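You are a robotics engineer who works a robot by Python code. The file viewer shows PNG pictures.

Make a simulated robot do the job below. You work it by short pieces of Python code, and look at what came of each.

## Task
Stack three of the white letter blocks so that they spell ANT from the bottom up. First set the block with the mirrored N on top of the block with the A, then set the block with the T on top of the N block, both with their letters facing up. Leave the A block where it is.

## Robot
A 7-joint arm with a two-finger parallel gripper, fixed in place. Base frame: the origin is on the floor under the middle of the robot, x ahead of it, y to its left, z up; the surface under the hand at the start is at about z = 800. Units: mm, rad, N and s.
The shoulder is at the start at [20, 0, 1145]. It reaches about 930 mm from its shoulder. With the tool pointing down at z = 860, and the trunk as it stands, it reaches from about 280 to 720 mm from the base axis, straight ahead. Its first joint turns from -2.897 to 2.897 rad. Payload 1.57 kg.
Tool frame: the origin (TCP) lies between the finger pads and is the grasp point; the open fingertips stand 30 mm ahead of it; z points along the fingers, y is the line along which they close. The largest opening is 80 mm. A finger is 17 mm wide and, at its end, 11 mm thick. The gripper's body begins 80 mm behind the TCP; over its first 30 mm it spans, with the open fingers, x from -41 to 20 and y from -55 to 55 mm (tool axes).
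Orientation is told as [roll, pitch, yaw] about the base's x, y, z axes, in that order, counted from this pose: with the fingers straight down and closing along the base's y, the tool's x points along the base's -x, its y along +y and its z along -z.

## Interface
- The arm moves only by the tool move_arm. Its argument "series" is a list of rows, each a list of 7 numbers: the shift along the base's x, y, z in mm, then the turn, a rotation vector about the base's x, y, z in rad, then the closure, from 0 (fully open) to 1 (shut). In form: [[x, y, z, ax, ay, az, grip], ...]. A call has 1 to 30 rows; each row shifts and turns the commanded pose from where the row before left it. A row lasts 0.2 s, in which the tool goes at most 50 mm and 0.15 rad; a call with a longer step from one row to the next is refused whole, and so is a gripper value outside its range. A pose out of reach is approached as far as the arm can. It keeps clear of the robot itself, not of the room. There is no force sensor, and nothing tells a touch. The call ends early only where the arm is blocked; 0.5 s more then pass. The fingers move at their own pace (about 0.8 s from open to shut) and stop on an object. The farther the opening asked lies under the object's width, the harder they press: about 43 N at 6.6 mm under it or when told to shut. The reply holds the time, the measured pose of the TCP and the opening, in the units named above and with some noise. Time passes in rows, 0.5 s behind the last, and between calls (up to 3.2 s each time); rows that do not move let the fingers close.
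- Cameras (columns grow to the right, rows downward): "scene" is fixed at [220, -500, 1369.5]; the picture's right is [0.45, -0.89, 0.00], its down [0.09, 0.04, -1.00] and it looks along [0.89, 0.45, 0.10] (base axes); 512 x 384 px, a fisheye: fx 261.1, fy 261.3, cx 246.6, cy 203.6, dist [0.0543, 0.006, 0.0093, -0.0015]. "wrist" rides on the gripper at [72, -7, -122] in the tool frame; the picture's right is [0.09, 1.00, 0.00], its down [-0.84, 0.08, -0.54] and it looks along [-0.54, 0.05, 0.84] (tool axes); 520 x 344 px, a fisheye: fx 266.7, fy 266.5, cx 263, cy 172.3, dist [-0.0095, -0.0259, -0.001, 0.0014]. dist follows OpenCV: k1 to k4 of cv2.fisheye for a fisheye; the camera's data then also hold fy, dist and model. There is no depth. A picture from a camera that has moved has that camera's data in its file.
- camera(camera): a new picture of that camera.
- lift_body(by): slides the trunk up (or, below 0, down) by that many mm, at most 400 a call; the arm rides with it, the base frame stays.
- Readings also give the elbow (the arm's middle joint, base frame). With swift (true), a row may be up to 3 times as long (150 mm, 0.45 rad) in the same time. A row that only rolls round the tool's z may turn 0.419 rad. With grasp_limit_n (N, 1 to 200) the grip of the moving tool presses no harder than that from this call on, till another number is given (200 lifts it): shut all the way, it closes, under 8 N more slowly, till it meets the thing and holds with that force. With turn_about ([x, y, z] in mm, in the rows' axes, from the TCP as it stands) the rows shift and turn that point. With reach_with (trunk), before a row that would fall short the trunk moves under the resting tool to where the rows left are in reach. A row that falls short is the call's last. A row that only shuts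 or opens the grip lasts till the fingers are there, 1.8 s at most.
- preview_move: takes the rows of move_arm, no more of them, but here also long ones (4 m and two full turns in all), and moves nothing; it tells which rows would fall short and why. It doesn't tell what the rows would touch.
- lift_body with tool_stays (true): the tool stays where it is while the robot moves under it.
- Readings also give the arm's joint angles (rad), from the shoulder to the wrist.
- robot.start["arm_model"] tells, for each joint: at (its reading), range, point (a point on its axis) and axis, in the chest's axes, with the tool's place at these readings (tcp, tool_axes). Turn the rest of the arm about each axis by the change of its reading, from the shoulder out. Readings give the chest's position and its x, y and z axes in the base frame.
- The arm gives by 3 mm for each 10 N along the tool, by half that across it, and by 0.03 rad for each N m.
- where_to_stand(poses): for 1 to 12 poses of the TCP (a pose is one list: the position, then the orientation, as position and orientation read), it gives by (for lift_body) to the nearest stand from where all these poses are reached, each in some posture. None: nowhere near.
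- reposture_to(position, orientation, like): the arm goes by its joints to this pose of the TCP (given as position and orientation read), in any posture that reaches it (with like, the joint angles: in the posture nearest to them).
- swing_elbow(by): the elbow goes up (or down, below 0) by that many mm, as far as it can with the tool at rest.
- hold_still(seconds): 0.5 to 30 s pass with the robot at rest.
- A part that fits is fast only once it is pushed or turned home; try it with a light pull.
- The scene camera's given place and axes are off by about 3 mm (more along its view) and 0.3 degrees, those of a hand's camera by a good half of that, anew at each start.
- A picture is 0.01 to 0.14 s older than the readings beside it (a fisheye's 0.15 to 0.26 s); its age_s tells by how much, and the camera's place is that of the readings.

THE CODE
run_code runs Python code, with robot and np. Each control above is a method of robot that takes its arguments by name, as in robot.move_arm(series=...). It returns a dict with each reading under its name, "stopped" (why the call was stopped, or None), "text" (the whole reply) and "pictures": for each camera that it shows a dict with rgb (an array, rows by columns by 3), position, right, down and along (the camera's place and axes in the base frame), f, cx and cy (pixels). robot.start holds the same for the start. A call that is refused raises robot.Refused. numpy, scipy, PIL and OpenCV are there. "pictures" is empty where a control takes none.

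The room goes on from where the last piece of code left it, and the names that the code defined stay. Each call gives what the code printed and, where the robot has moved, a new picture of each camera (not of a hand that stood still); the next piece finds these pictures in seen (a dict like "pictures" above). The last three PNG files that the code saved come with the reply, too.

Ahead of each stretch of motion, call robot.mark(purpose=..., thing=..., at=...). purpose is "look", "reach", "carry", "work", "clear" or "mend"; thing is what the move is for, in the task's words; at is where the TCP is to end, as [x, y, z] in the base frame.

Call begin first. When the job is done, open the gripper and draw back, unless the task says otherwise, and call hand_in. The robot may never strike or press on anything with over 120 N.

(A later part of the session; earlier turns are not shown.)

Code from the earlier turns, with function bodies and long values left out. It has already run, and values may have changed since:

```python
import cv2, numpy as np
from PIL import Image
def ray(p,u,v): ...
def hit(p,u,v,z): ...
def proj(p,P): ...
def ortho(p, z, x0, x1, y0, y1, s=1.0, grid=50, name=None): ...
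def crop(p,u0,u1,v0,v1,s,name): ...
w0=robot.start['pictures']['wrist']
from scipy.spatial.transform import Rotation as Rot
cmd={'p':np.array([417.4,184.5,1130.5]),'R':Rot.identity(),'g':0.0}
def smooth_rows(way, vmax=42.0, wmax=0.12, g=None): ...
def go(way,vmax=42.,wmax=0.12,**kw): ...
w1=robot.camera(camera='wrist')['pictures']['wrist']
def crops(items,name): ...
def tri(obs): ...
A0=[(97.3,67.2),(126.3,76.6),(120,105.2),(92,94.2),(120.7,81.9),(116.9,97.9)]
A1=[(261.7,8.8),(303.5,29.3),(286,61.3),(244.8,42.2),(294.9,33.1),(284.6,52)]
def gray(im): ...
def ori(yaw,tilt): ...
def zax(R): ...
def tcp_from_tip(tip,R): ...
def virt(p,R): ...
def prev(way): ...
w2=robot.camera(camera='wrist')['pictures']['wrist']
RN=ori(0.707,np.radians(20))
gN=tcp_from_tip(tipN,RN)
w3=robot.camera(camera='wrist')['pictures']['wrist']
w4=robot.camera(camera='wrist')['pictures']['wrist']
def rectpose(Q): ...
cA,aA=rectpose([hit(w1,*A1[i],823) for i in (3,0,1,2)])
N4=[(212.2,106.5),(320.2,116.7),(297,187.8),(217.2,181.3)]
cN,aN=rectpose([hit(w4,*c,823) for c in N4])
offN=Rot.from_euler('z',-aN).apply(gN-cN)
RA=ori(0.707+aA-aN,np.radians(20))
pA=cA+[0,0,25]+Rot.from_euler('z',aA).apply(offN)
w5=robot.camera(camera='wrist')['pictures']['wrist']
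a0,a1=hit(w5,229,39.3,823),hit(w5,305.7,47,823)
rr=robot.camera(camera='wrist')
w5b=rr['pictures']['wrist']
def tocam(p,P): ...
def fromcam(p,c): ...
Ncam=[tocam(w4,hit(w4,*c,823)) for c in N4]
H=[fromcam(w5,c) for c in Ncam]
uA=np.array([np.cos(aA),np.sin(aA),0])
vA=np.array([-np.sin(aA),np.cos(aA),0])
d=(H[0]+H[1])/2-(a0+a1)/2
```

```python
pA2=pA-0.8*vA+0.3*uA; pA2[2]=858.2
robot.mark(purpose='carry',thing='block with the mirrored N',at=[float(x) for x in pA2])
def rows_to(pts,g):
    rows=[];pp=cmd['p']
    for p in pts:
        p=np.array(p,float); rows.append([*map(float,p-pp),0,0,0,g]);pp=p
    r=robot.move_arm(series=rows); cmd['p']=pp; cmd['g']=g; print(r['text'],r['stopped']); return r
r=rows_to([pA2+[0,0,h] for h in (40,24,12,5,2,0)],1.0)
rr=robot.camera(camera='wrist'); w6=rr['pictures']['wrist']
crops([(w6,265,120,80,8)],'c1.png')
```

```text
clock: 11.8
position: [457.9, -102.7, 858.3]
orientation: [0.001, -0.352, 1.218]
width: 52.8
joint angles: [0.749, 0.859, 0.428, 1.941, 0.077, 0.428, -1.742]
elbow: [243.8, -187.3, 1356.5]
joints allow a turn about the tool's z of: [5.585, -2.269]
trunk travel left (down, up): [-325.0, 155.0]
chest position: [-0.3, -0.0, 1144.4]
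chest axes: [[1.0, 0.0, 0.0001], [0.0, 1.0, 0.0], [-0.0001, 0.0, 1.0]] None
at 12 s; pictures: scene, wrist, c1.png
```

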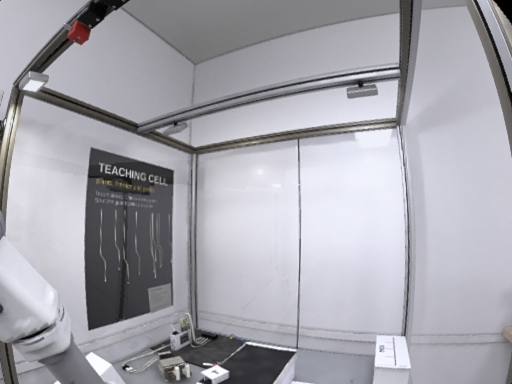

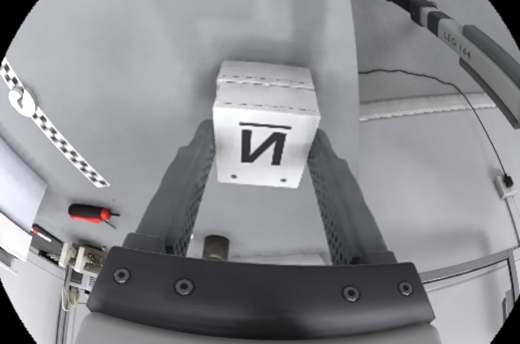

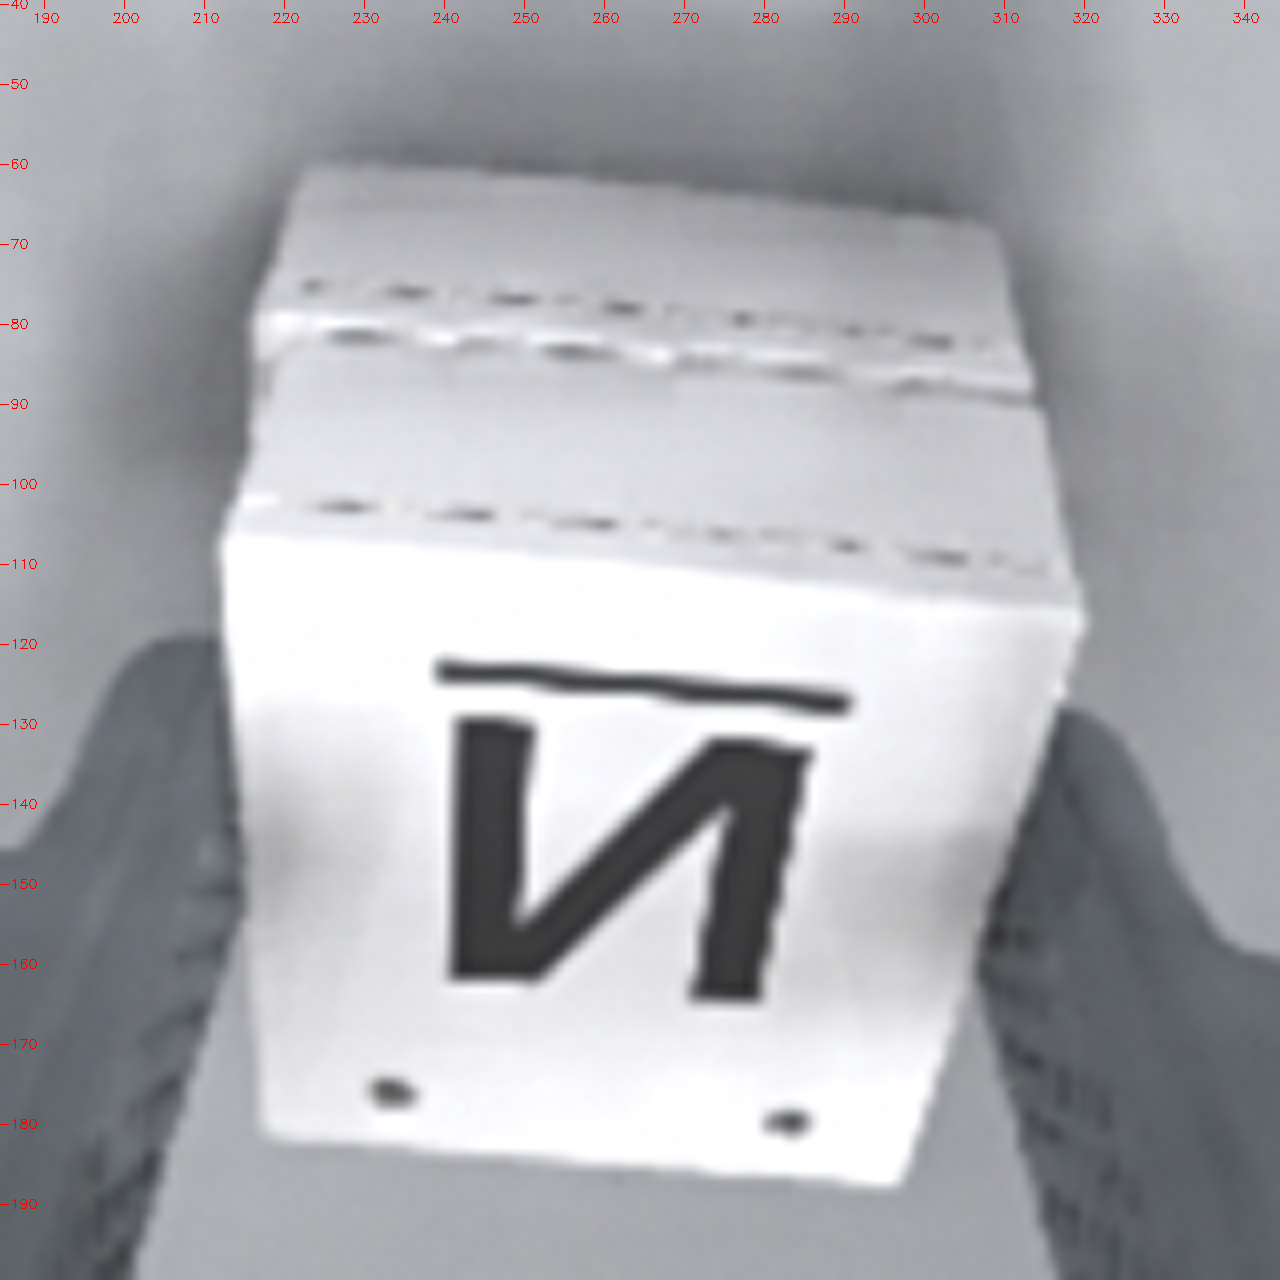

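```python
print(*tri([(w5,229,39.3),(w6,216,79)]),*tri([(w5,305.7,47),(w6,313.7,88)]))
robot.mark(purpose='clear',thing='block with the mirrored N',at=[float(x) for x in pA2+[0,0,60]])
r=robot.move_arm(series=[[0,0,0,0,0,0,0.0]]); cmd['g']=0.0; print(r['text'])
w7=robot.camera(camera='wrist')['pictures']['wrist']
crops([(w6,265,120,75,5),(w7,265,120,75,5)],'c1.png')
RT=ori(-0.243,np.radians(36)); fT=np.array([np.cos(-0.243),np.sin(-0.243),0])
tipT=np.array([830.5,-87,930])+7*fT; gT=tcp_from_tip(tipT,RT); preT=gT-95*zax(RT); print(gT,preT)
prev([(pA2+[0,0,50],RA,0),(preT,RT,0),(gT,RT,0),(gT+[-10,0,40],RT,0)])
```

```text
[ 473.9 -139.4  827.3] [0.2, 0.2] [ 423.9 -118.8  824.3] [0.4, 0.4]
clock: 12.6
position: [457.8, -102.7, 858.3]
orientation: [0.001, -0.352, 1.218]
width: 80.0
joint angles: [0.747, 0.857, 0.428, 1.941, 0.077, 0.428, -1.74]
elbow: [243.8, -187.3, 1356.5]
joints allow a turn about the tool's z of: [5.585, -2.269]
trunk travel left (down, up): [-325.0, 155.0]
chest position: [-0.3, -0.0, 1144.3]
chest axes: [[1.0, 0.0, 0.0], [0.0, 1.0, 0.0], [0.0, 0.0, 1.0]]
[820.2 -84.4 954.3] [ 766.   -71.  1031.1]
every row is in reach
at 13 s; pictures: scene, wrist, c1.png
```

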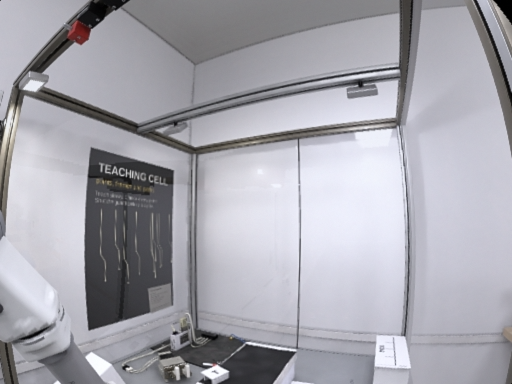

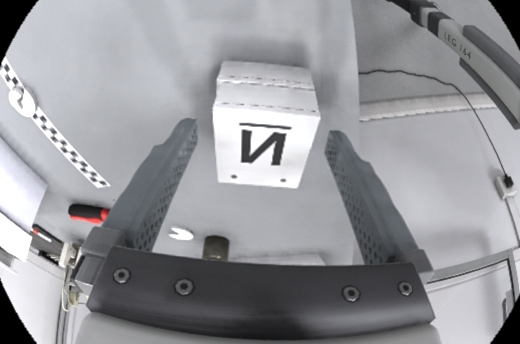

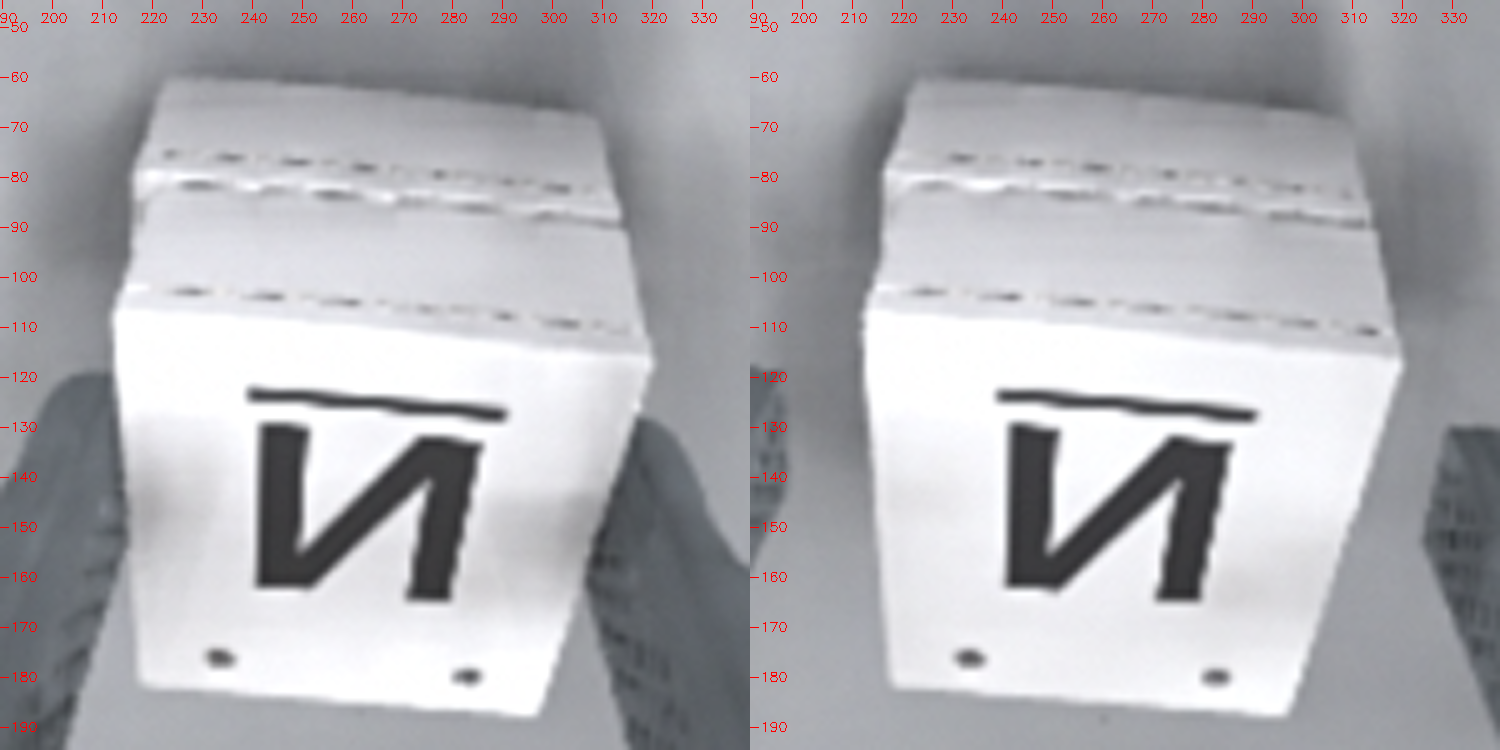

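```python
N7=[(212.2,106.5),(320,116.7),(297,187.8),(217.2,181.5)]
cN2,aN2=rectpose([hit(w7,*c,846.7) for c in N7])
r=go([(pA2+[0,0,60],RA,0)],vmax=32)
w8=robot.camera(camera='wrist')['pictures']['wrist']
robot.mark(purpose='reach',thing='block with the T',at=[float(x) for x in gT])
Rmid=ori(0.45,np.radians(28))
r=go([([600,-90,1010],Rmid,0),(preT,RT,0)],vmax=42,wmax=0.135)
w9=robot.camera(camera='wrist')['pictures']['wrist']
crops([(w8,265,80,60,6),(w9,265,115,60,6)],'c1.png')
Image.fromarray(w9['rgb']).resize((1560,1032),Image.LANCZOS).save('wb.png')
```

```text
centre [460.2 -96.  846.7] up 69.7 69.3 sides [53.8, 64.3, 54.3, 64.4]
clock: 13.7
position: [457.8, -100.6, 918.9]
orientation: [0.001, -0.352, 1.218]
width: 80.0
joint angles: [0.775, 0.717, 0.468, 1.963, 0.098, 0.538, -1.709]
elbow: [215.4, -170.4, 1397.1]
joints allow a turn about the tool's z of: [5.585, -2.269]
trunk travel left (down, up): [-325.0, 155.0]
chest position: [-0.3, -0.0, 1144.3]
chest axes: [[1.0, 0.0, 0.0], [0.0, 1.0, 0.0], [0.0, 0.0, 1.0]] STOPPED: None
clock: 16.7
position: [767.0, -71.0, 1032.3]
orientation: [0.002, -0.623, -0.242]
width: 80.0
joint angles: [-0.134, 0.932, -0.379, 1.148, 0.344, 0.496, -0.012]
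elbow: [327.7, 29.4, 1335.5]
joints allow a turn about the tool's z of: [3.491, -3.665]
trunk travel left (down, up): [-325.0, 155.0]
chest position: [-0.0, 0.4, 1145.0]
chest axes: [[1.0, 0.0001, 0.0], [-0.0001, 1.0, 0.0], [0.0, 0.0, 1.0]] STOPPED: None
at 17 s; pictures: scene, wrist, c1.png, wb.png
```

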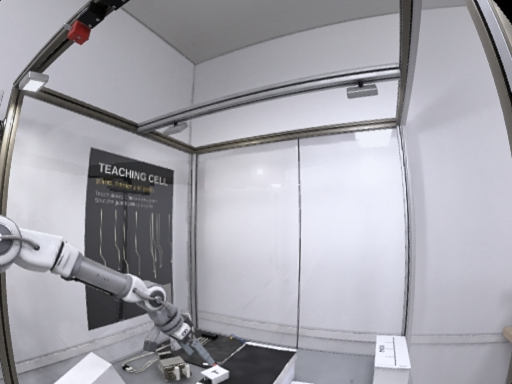

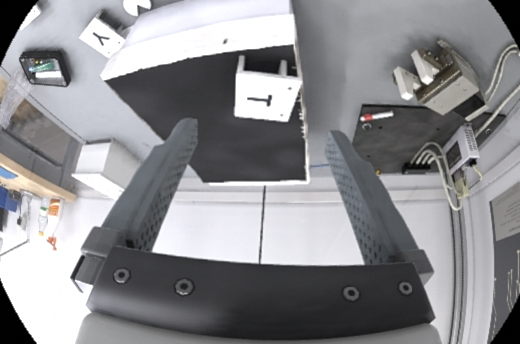

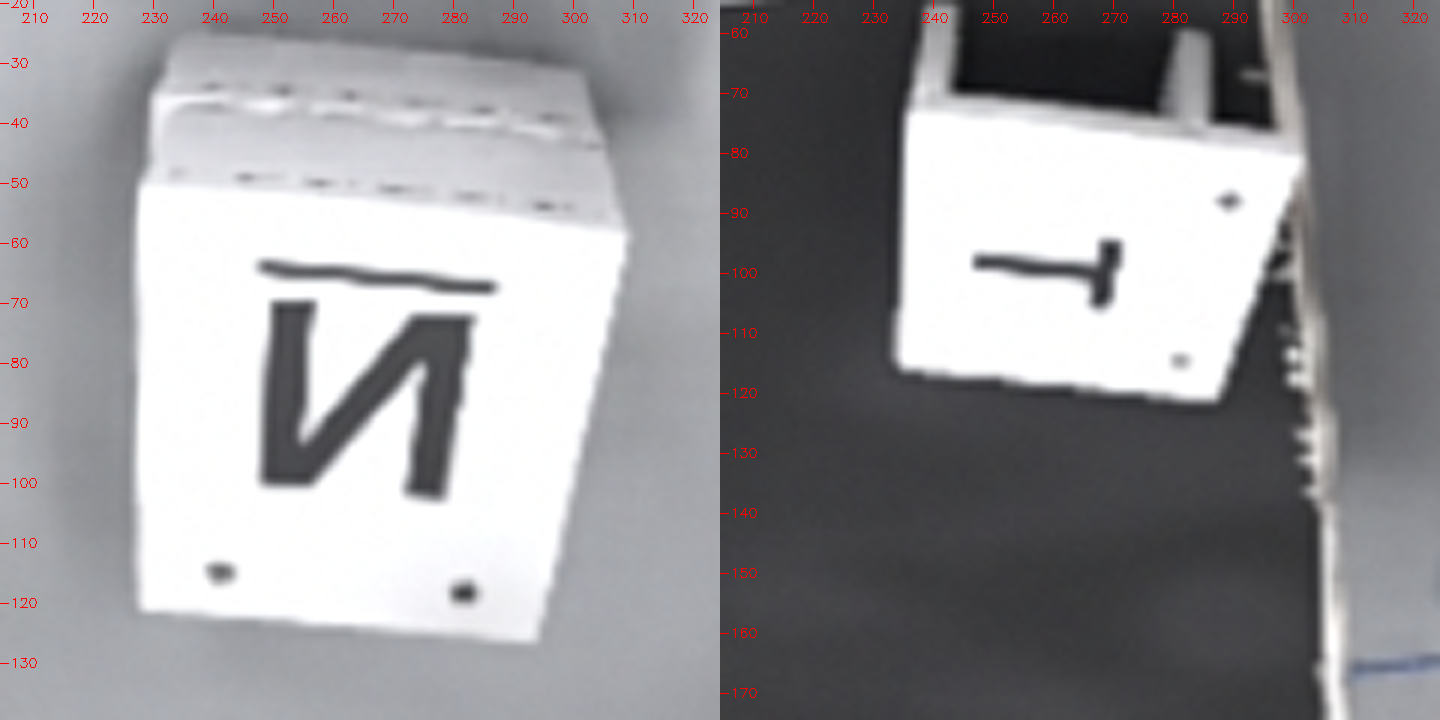

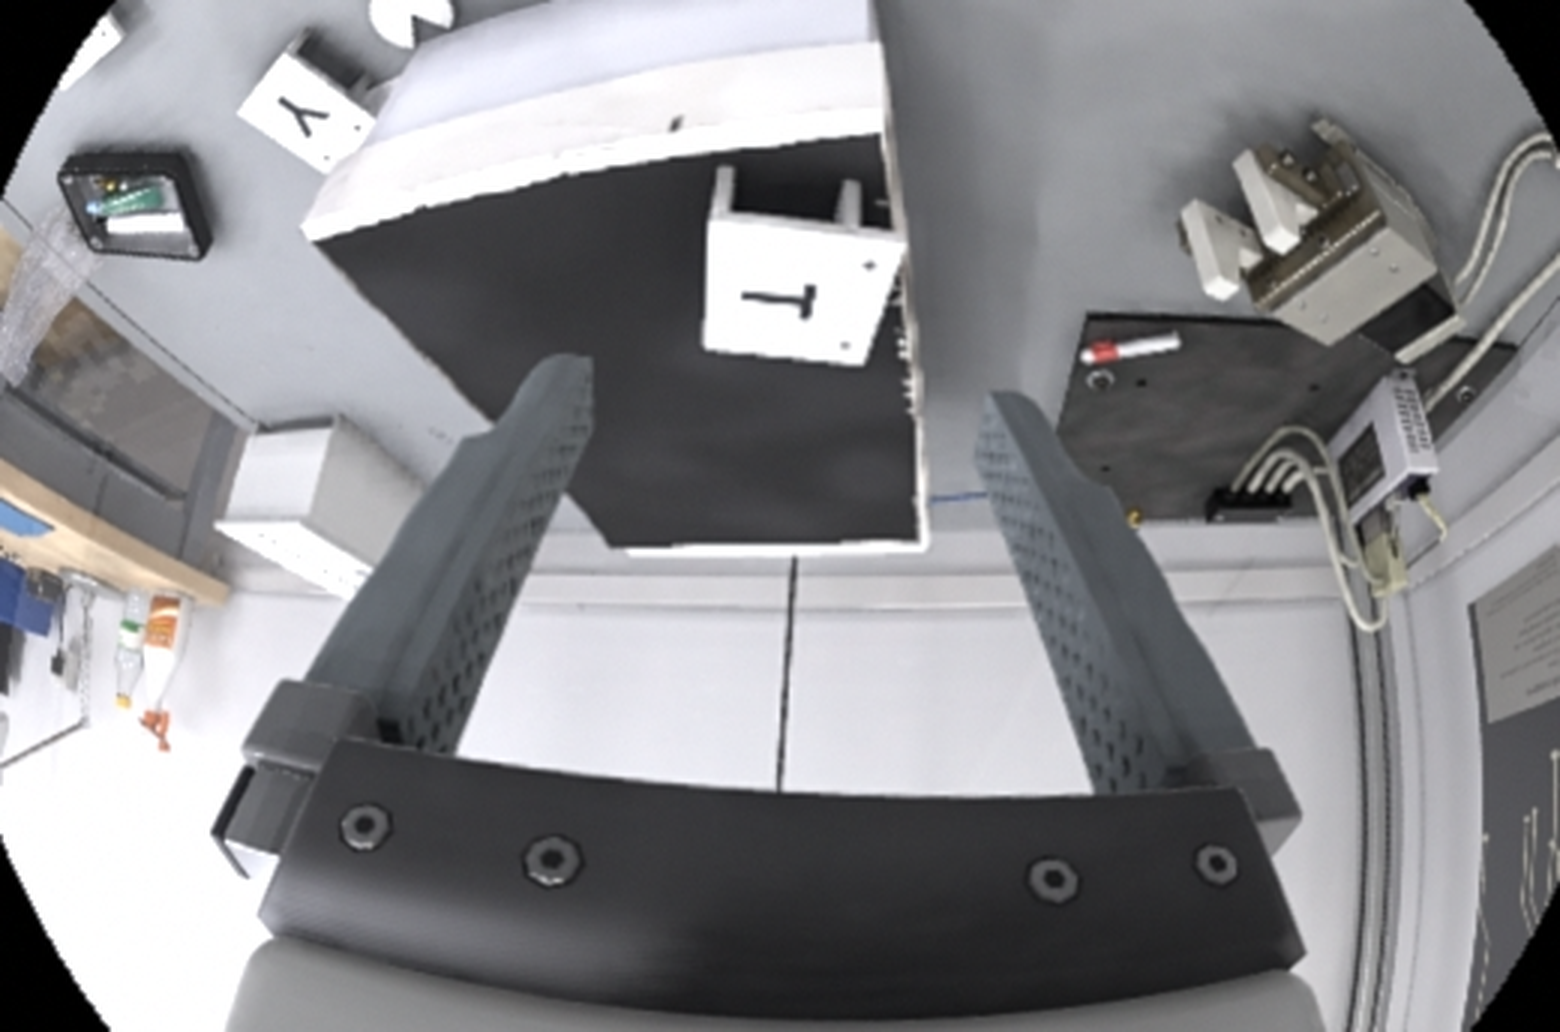

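```python
T9=[(233.4,115.9),(235.7,72.8),(301.8,80.7),(287.6,121.6)]  # BR, BL, TL, TR of the letter
print('near',*tri([(w2,182.3,209.2),(w9,*T9[1])]))
print('left',*tri([(w2,218,233),(w9,*T9[2])]))
print('far',*tri([(w2,175,241.3),(w9,*T9[3])]))
print('dots',*tri([(w2,205.3,232),(w9,289.2,88)]),*tri([(w2,176.5,237),(w9,281.2,114.6)]))
print('stem',*tri([(w2,167.3,220.8),(w9,246.8,98)]))
print('feet',*tri([(w2,188,188.8),(w9,241.3,55.5)]),*tri([(w2,210.5,206.5),(w9,283.5,59.5)]))
for z in (940,943,946): cT,aT=rectpose([hit(w9,*c,z) for c in T9])
print('rim',[hit(w9,*q,920) for q in [(295,60),(299,60),(303,110),(305.5,110),(305,160),(308,160)]])
N8=[(227.6,50.3),(309.3,58.3),(294,126.6),(227.5,121.2)]
for a,b in zip(N7,N8): print(*tri([(w7,*a),(w8,*b)]))
rectpose([hit(w8,*c,846.7) for c in N8])
ortho(w9,920,760,920,-170,-10,5,grid=20,name='o1.png')
```

```text
near [ 794.1 -104.2  941.8] [1.7, 1.7]
left [809.3 -52.  941.7] [1.5, 1.5]
far [871.1 -69.5 942.3] [1.7, 1.7]
dots [816.6 -63.  942.7] [1.3, 1.3] [858.3 -74.6 941.9] [1.6, 1.6]
stem [ 827.8 -102.4  942.5] [1.5, 1.5]
feet [ 796.2 -102.3  918.3] [1.1, 1.1] [806.8 -67.1 917.5] [1.6, 1.6]
centre [832.7 -86.7 940. ] up 73.8 73.9 sides [65.2, 54.6, 65.1, 55.7]
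centre [828.8 -85.9 943. ] up 73.8 73.9 sides [63.9, 53.5, 63.8, 54.6]
centre [825.  -85.1 946. ] up 73.8 73.9 sides [62.6, 52.4, 62.5, 53.5]
rim [array([803.7, -56.4, 920. ]), array([803.9, -53. , 920. ]), array([880.2, -53.1, 920. ]), array([880.4, -50.3, 920. ]), array([1012. ,  -54.6,  920. ]), array([1012.2,  -50. ,  920. ])]
[ 475.1 -136.7  847.1] [1.3, 1.3]
[ 424.6 -120.8  851.3] [0.7, 0.7]
[446.2 -60.1 849.2] [0.8, 0.8]
[497.6 -76.1 846.9] [1.1, 1.1]
centre [461.9 -97.4 846.7] up 69.8 69.8 sides [54.4, 64.2, 54.5, 64.7]
at 17 s; pictures: o1.png
```

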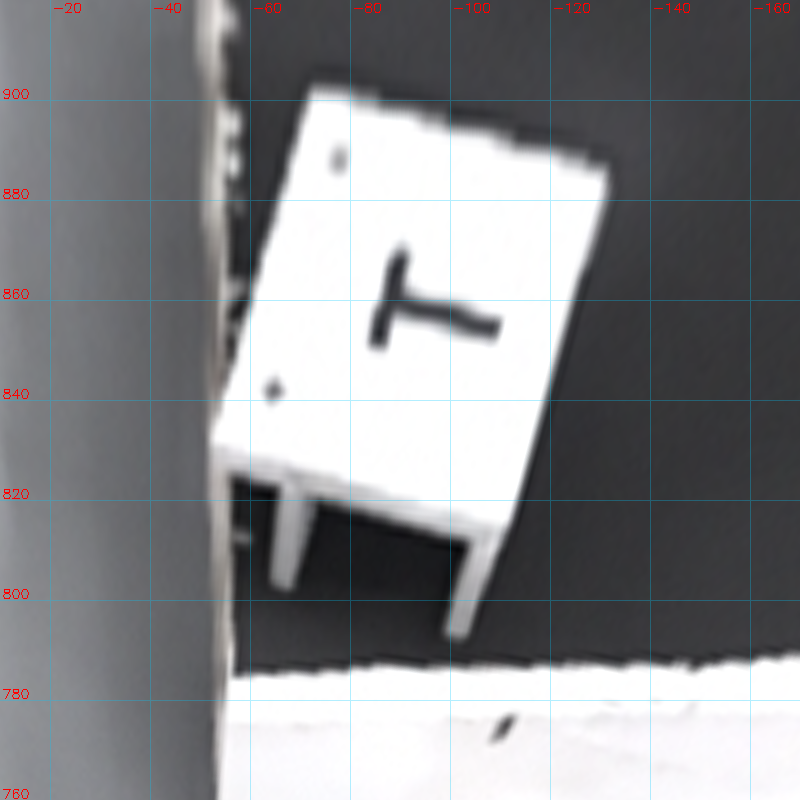

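```python
cT,aT=rectpose([hit(w9,*c,942.2) for c in T9])
yT=aT-np.pi/2; RT=ori(yT,np.radians(36)); fT=np.array([np.cos(yT),np.sin(yT),0])
tipT=np.array([cT[0],cT[1]-0.5,929.5])+7*fT; gT=tcp_from_tip(tipT,RT); print(gT)
robot.mark(purpose='reach',thing='block with the T',at=[float(x) for x in gT])
r=go([(gT-45*zax(RT),RT,0),(gT,RT,0)],vmax=26)
w10=robot.camera(camera='wrist')['pictures']['wrist']
crops([(w10,265,130,90,7)],'c1.png')
print(w10['position'], virt(cmd['p'],cmd['R'])['position'])
```

```text
centre [829.9 -86.1 942.2] up 73.8 73.9 sides [64.2, 53.7, 64.2, 54.9]
[819.7 -83.7 953.8]
clock: 18.1
position: [819.5, -84.5, 953.9]
orientation: [0.006, -0.627, -0.285]
width: 80.0
joint angles: [-0.072, 1.234, -0.4, 0.777, 0.354, 0.56, 0.093]
elbow: [370.7, 11.8, 1233.4]
joints allow a turn about the tool's z of: [3.142, -3.665]
trunk travel left (down, up): [-325.0, 155.0]
chest position: [-0.1, 0.4, 1145.0]
chest axes: [[1.0, 0.0, 0.0001], [0.0, 1.0, 0.0], [-0.0001, 0.0, 1.0]] STOPPED: None
[ 693.3  -55.7 1010.3] [ 692.9  -54.3 1010.2]
at 18 s; pictures: scene, wrist, c1.png
```

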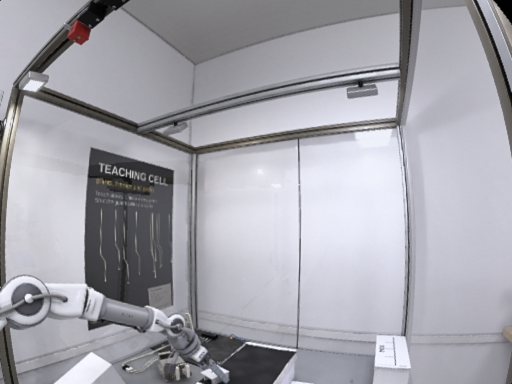

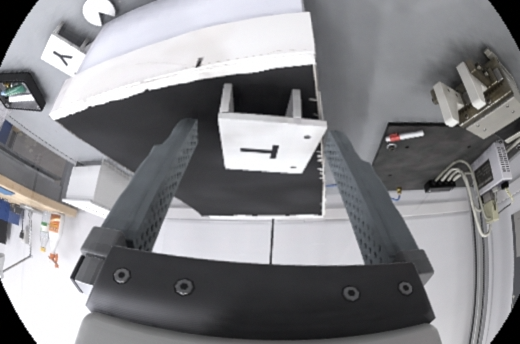

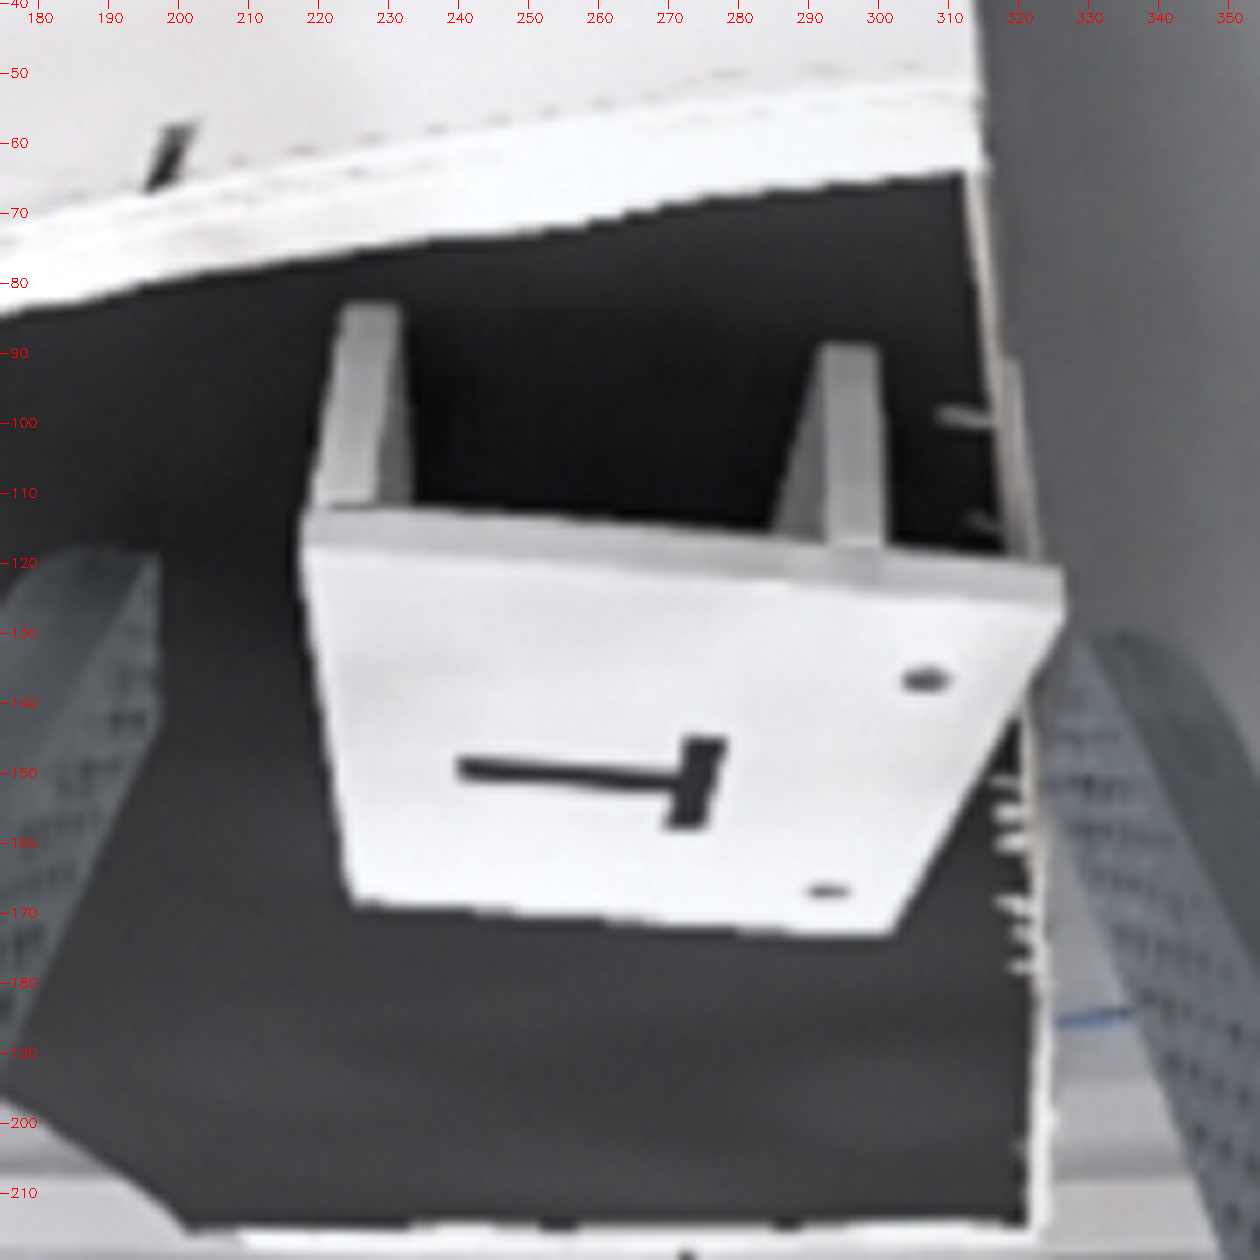

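```python
T10=[(224.6,168.5),(217.5,117.5),(326.7,126.8),(301.8,173.2)]
for a,b in zip(T9,T10): print(*tri([(w9,*a),(w10,*b)]))
print(*tri([(w9,241.3,55.5),(w10,227.5,82.8)]),*tri([(w9,283.5,59.5),(w10,295.5,88.7)]))
rectpose([hit(w10,*c,942.2) for c in T10])
uT=np.array([np.cos(aT),np.sin(aT),0]); sh=2.2*uT
r=robot.move_arm(series=[[*map(float,sh),0,0,0,0.1],[0,0,0,0,0,0,1.0]],grasp_limit_n=25); cmd['g']=1.0; cmd['p']=cmd['p']+sh; print(r['text'])
w11=robot.camera(camera='wrist')['pictures']['wrist']
crops([(w11,265,130,80,8)],'c1.png')
```

```text
[ 853.5 -120.9  942.2] [0.6, 0.6]
[ 793.7 -103.5  940.4] [0.4, 0.4]
[806.7 -51.3 942. ] [0.1, 0.1]
[869.6 -68.5 941.4] [0.3, 0.3]
[ 798.6 -102.9  914.2] [0.1, 0.1] [801.3 -65.9 921. ] [0.1, 0.1]
centre [829.8 -85.4 942.2] up 74.8 74.0 sides [65.2, 52.9, 63.5, 54.0]
clock: 19.7
position: [820.7, -81.8, 955.7]
orientation: [-0.004, -0.624, -0.281]
width: 52.7
joint angles: [-0.075, 1.243, -0.408, 0.759, 0.349, 0.578, 0.105]
elbow: [371.7, 12.3, 1230.3]
joints allow a turn about the tool's z of: [3.142, -3.491]
trunk travel left (down, up): [-325.0, 155.0]
chest position: [-0.0, 0.4, 1145.0]
chest axes: [[1.0, 0.0, 0.0], [0.0, 1.0, 0.0], [0.0, 0.0, 1.0]]
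at 20 s; pictures: scene, wrist, c1.png
```

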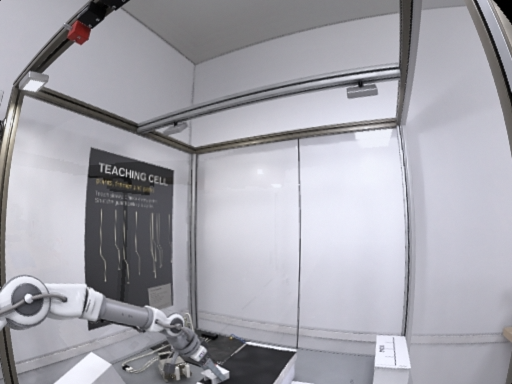

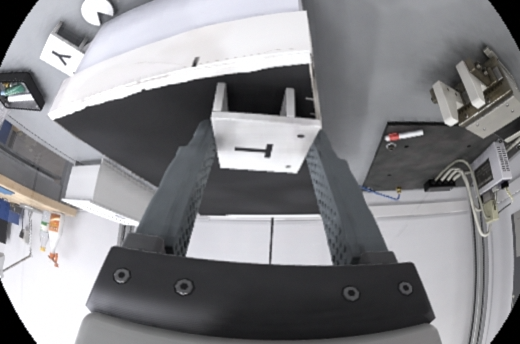

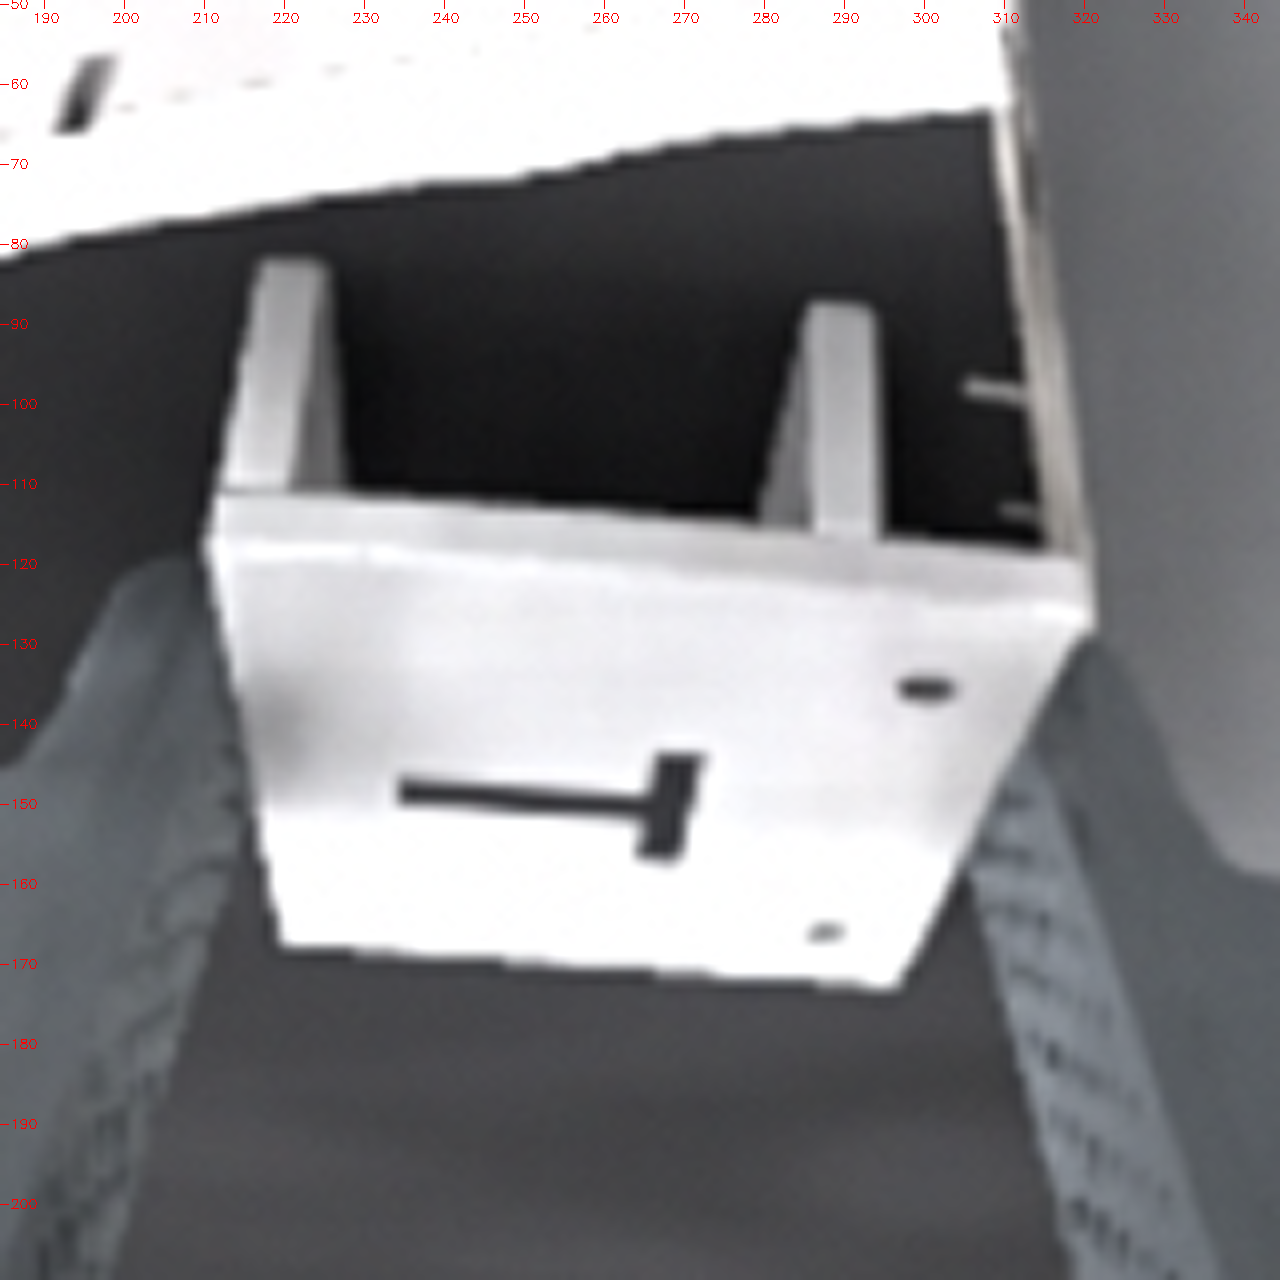

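```python
T11=[(219.4,167.7),(210,116.7),(321.3,126.2),(296.7,173)]
cT,aT2=rectpose([hit(w11,*c,942.0) for c in T11])
Tcam=[tocam(w11,hit(w11,*c,942.0)) for c in T11]
gT2=cmd['p'].copy(); print(gT2,w11['position'],virt(cmd['p'],cmd['R'])['position'])
cS=np.array([461,-96.7,846.7]); aS=np.radians(69.6)
offT=Rot.from_euler('z',-aT2).apply(gT2-cT)
RS=ori(yT+aS-aT2,np.radians(36))
pS=cS+[0,0,23.7]+Rot.from_euler('z',aS).apply(offT); print(pS)
way=[(gT2+[-6,1,30],RT,1),(gT2+[-70,0,52],RT,1),([600,-88,985],RS,1),(pS+[30,0,60],RS,1),(pS+[0,0,45],RS,1)]
rows=smooth_rows(way,36,0.1); pv=robot.preview_move(series=rows); print(len(rows),pv['text'])
if 'every row' in pv['text']:
    robot.mark(purpose='carry',thing='block with the T',at=[float(x) for x in pS])
    r=go(way,36,0.1)
    w12=robot.camera(camera='wrist')['pictures']['wrist']
    crops([(w12,265,100,95,7)],'c1.png')
```

```text
centre [830.6 -86.6 942. ] up 74.7 73.7 sides [64.8, 54.2, 63.6, 54.2]
[820.3 -81.6 953.8] [ 694.8  -53.1 1011.1] [ 693.5  -52.2 1010.2]
[451.1 -90.9 882.2]
13 every row is in reach
clock: 22.6
position: [449.9, -92.0, 927.7]
orientation: [-0.002, -0.627, -0.356]
width: 53.0
joint angles: [0.073, 0.541, -0.082, 2.417, 0.218, -0.436, 0.0]
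elbow: [233.5, -18.9, 1436.3]
joints allow a turn about the tool's z of: [4.887, -5.236]
trunk travel left (down, up): [-325.0, 155.0]
chest position: [1.3, 0.5, 1145.1]
chest axes: [[1.0, 0.0, 0.0], [0.0, 1.0, 0.0], [0.0, 0.0, 1.0]] STOPPED: None
at 23 s; pictures: scene, wrist, c1.png
```

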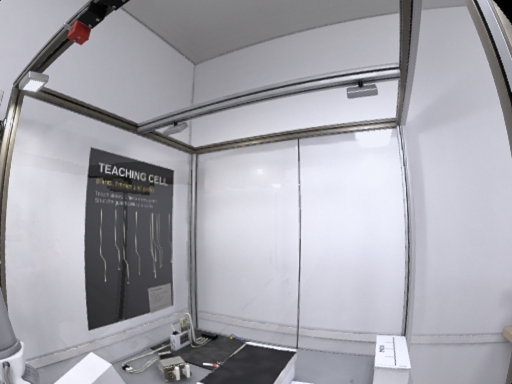

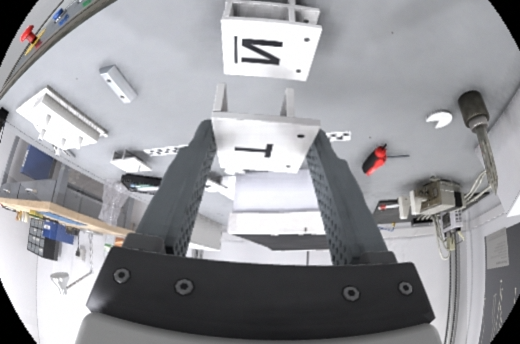

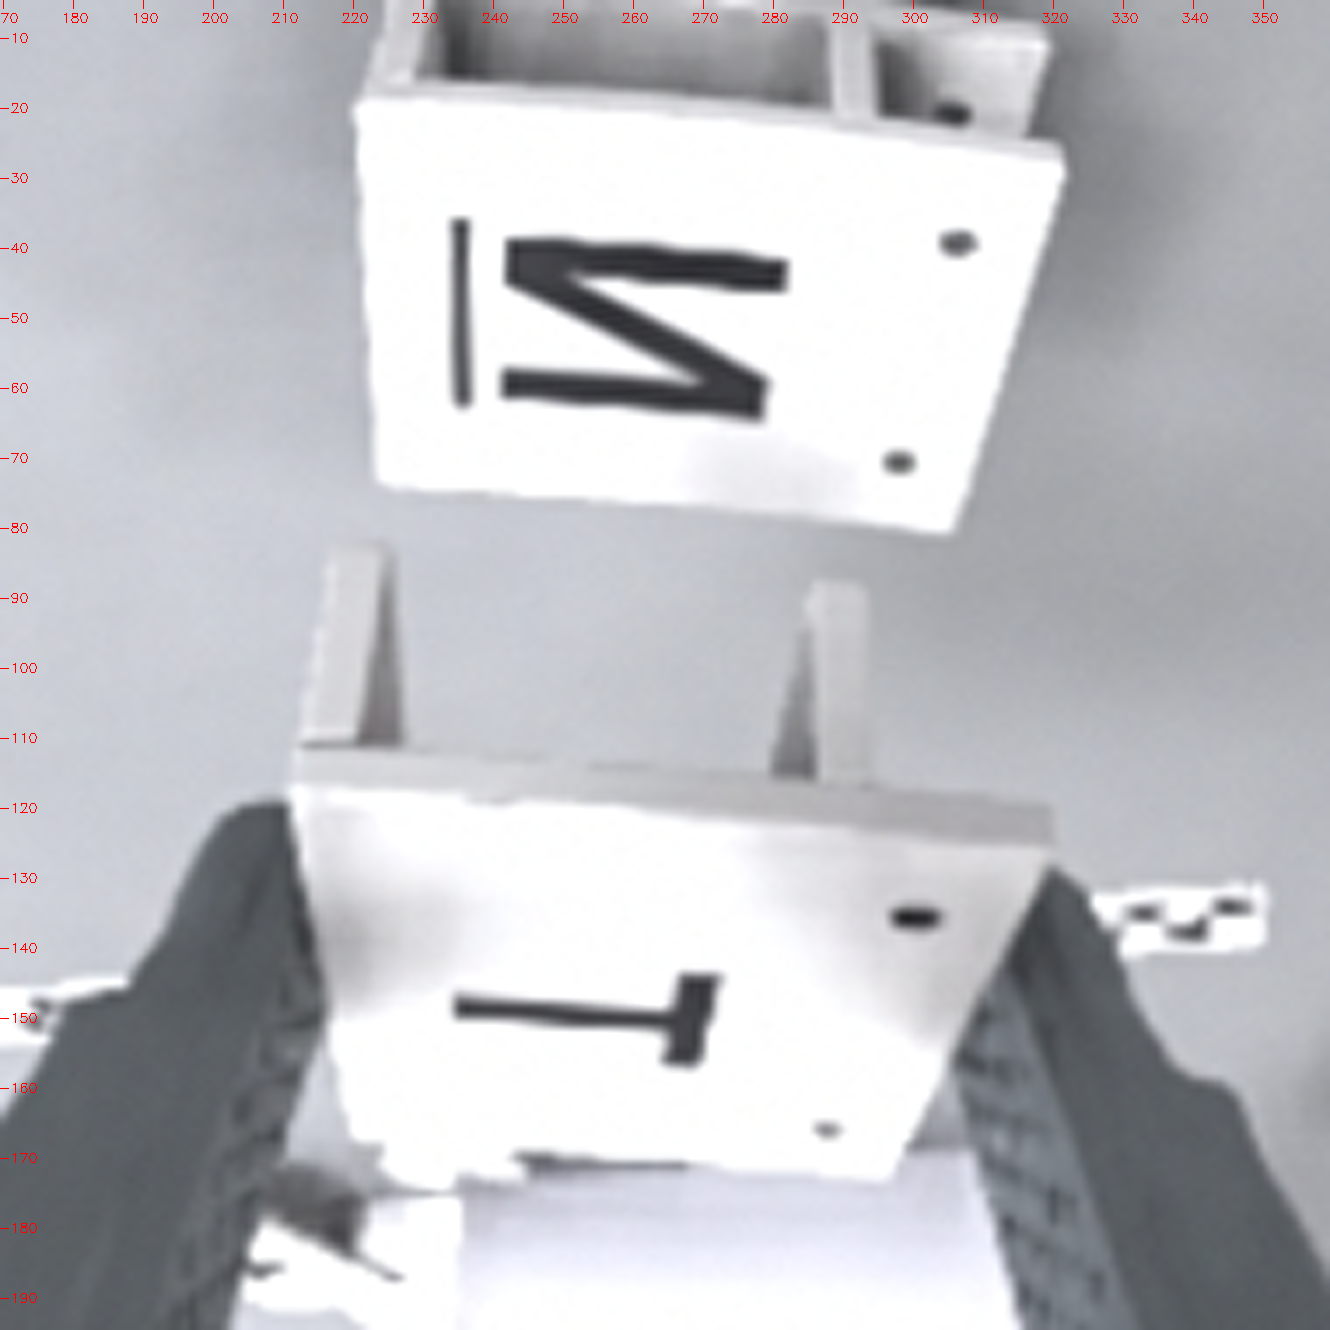

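```python
N12=[(223.2,73.9),(220.2,19),(322,28),(305.6,80.8)]
for a,b in zip(N7,N12): print(*tri([(w7,*a),(w12,*b)]))
for a,b in zip(N8,N12): print(*tri([(w8,*a),(w12,*b)]))
for z in (845,846.7,848): c12,a12=rectpose([hit(w12,*c,z) for c in N12])
c12,a12=rectpose([hit(w12,*c,846.7) for c in N12])
H=[fromcam(w12,c) for c in Tcam]; print(*H); cH,aH=rectpose(H)
uS=np.array([np.cos(aS),np.sin(aS),0]); vS=np.array([-np.sin(aS),np.cos(aS),0])
d=cH-c12; print('T minus N: up',d@uS,'side',d@vS,'z',d[2]); print(cmd['p'],w12['position'],virt(cmd['p'],cmd['R'])['position'])
```

```text
[ 472.7 -134.4  840.5] [4.3, 4.3]
[ 420.1 -114.   840.3] [4.3, 4.3]
[443.1 -52.2 840.4] [4.6, 4.6]
[495.9 -72.3 840.4] [4.5, 4.5]
[ 475.7 -135.6  836.5] [4.1, 4.1]
[ 421.9 -115.2  836.4] [4.0, 4.0]
[445.6 -51.7 835.7] [4.1, 4.1]
[499.6 -71.9 836.2] [4.1, 4.1]
centre [448.3 -92.6 845. ] up 70.2 69.5 sides [53.3, 63.2, 53.5, 63.4]
centre [446.8 -92.1 846.7] up 70.2 69.5 sides [52.6, 62.4, 52.8, 62.6]
centre [445.7 -91.8 848. ] up 70.2 69.5 sides [52.1, 61.8, 52.3, 62.0]
centre [446.8 -92.1 846.7] up 70.2 69.5 sides [52.6, 62.4, 52.8, 62.6]
[ 482.  -133.4  914.7] [ 421.3 -110.6  914.5] [440.  -59.8 914.5] [499.5 -82.1 914.7]
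centre [460.7 -96.5 914.6] up 70.4 69.4 sides [64.8, 54.2, 63.6, 54.2]
T minus N: up 0.7398655435478716 side -14.52022104596264 z 67.89075988567788
[451.1 -90.9 927.2] [327.5 -52.9 983.2] [327.  -51.5 983.6]
at 23 s; pictures: none, as the robot has not moved
```

```python
w13=robot.camera(camera='wrist')['pictures']['wrist']
print(w13['position'],w13['along'].round(4).tolist(),w12['along'].round(4).tolist(),w13['age_s'],np.abs(w13['rgb'].astype(float)-w12['rgb']).mean())
a=ortho(w13,800,380,720,-350,160,1.6,grid=50); b=ortho(w1,800,380,720,-350,160,1.6,grid=50)
Image.fromarray(np.vstack([a,b])).save('o1.png')
crops([(w13,265,100,95,7)],'c1.png')
```

```text
[327.5 -52.9 983.2] [0.8887, -0.2789, -0.3639] [0.8887, -0.2789, -0.3639] 0.23 12.69710606738223
at 23 s; pictures: o1.png, c1.png
```

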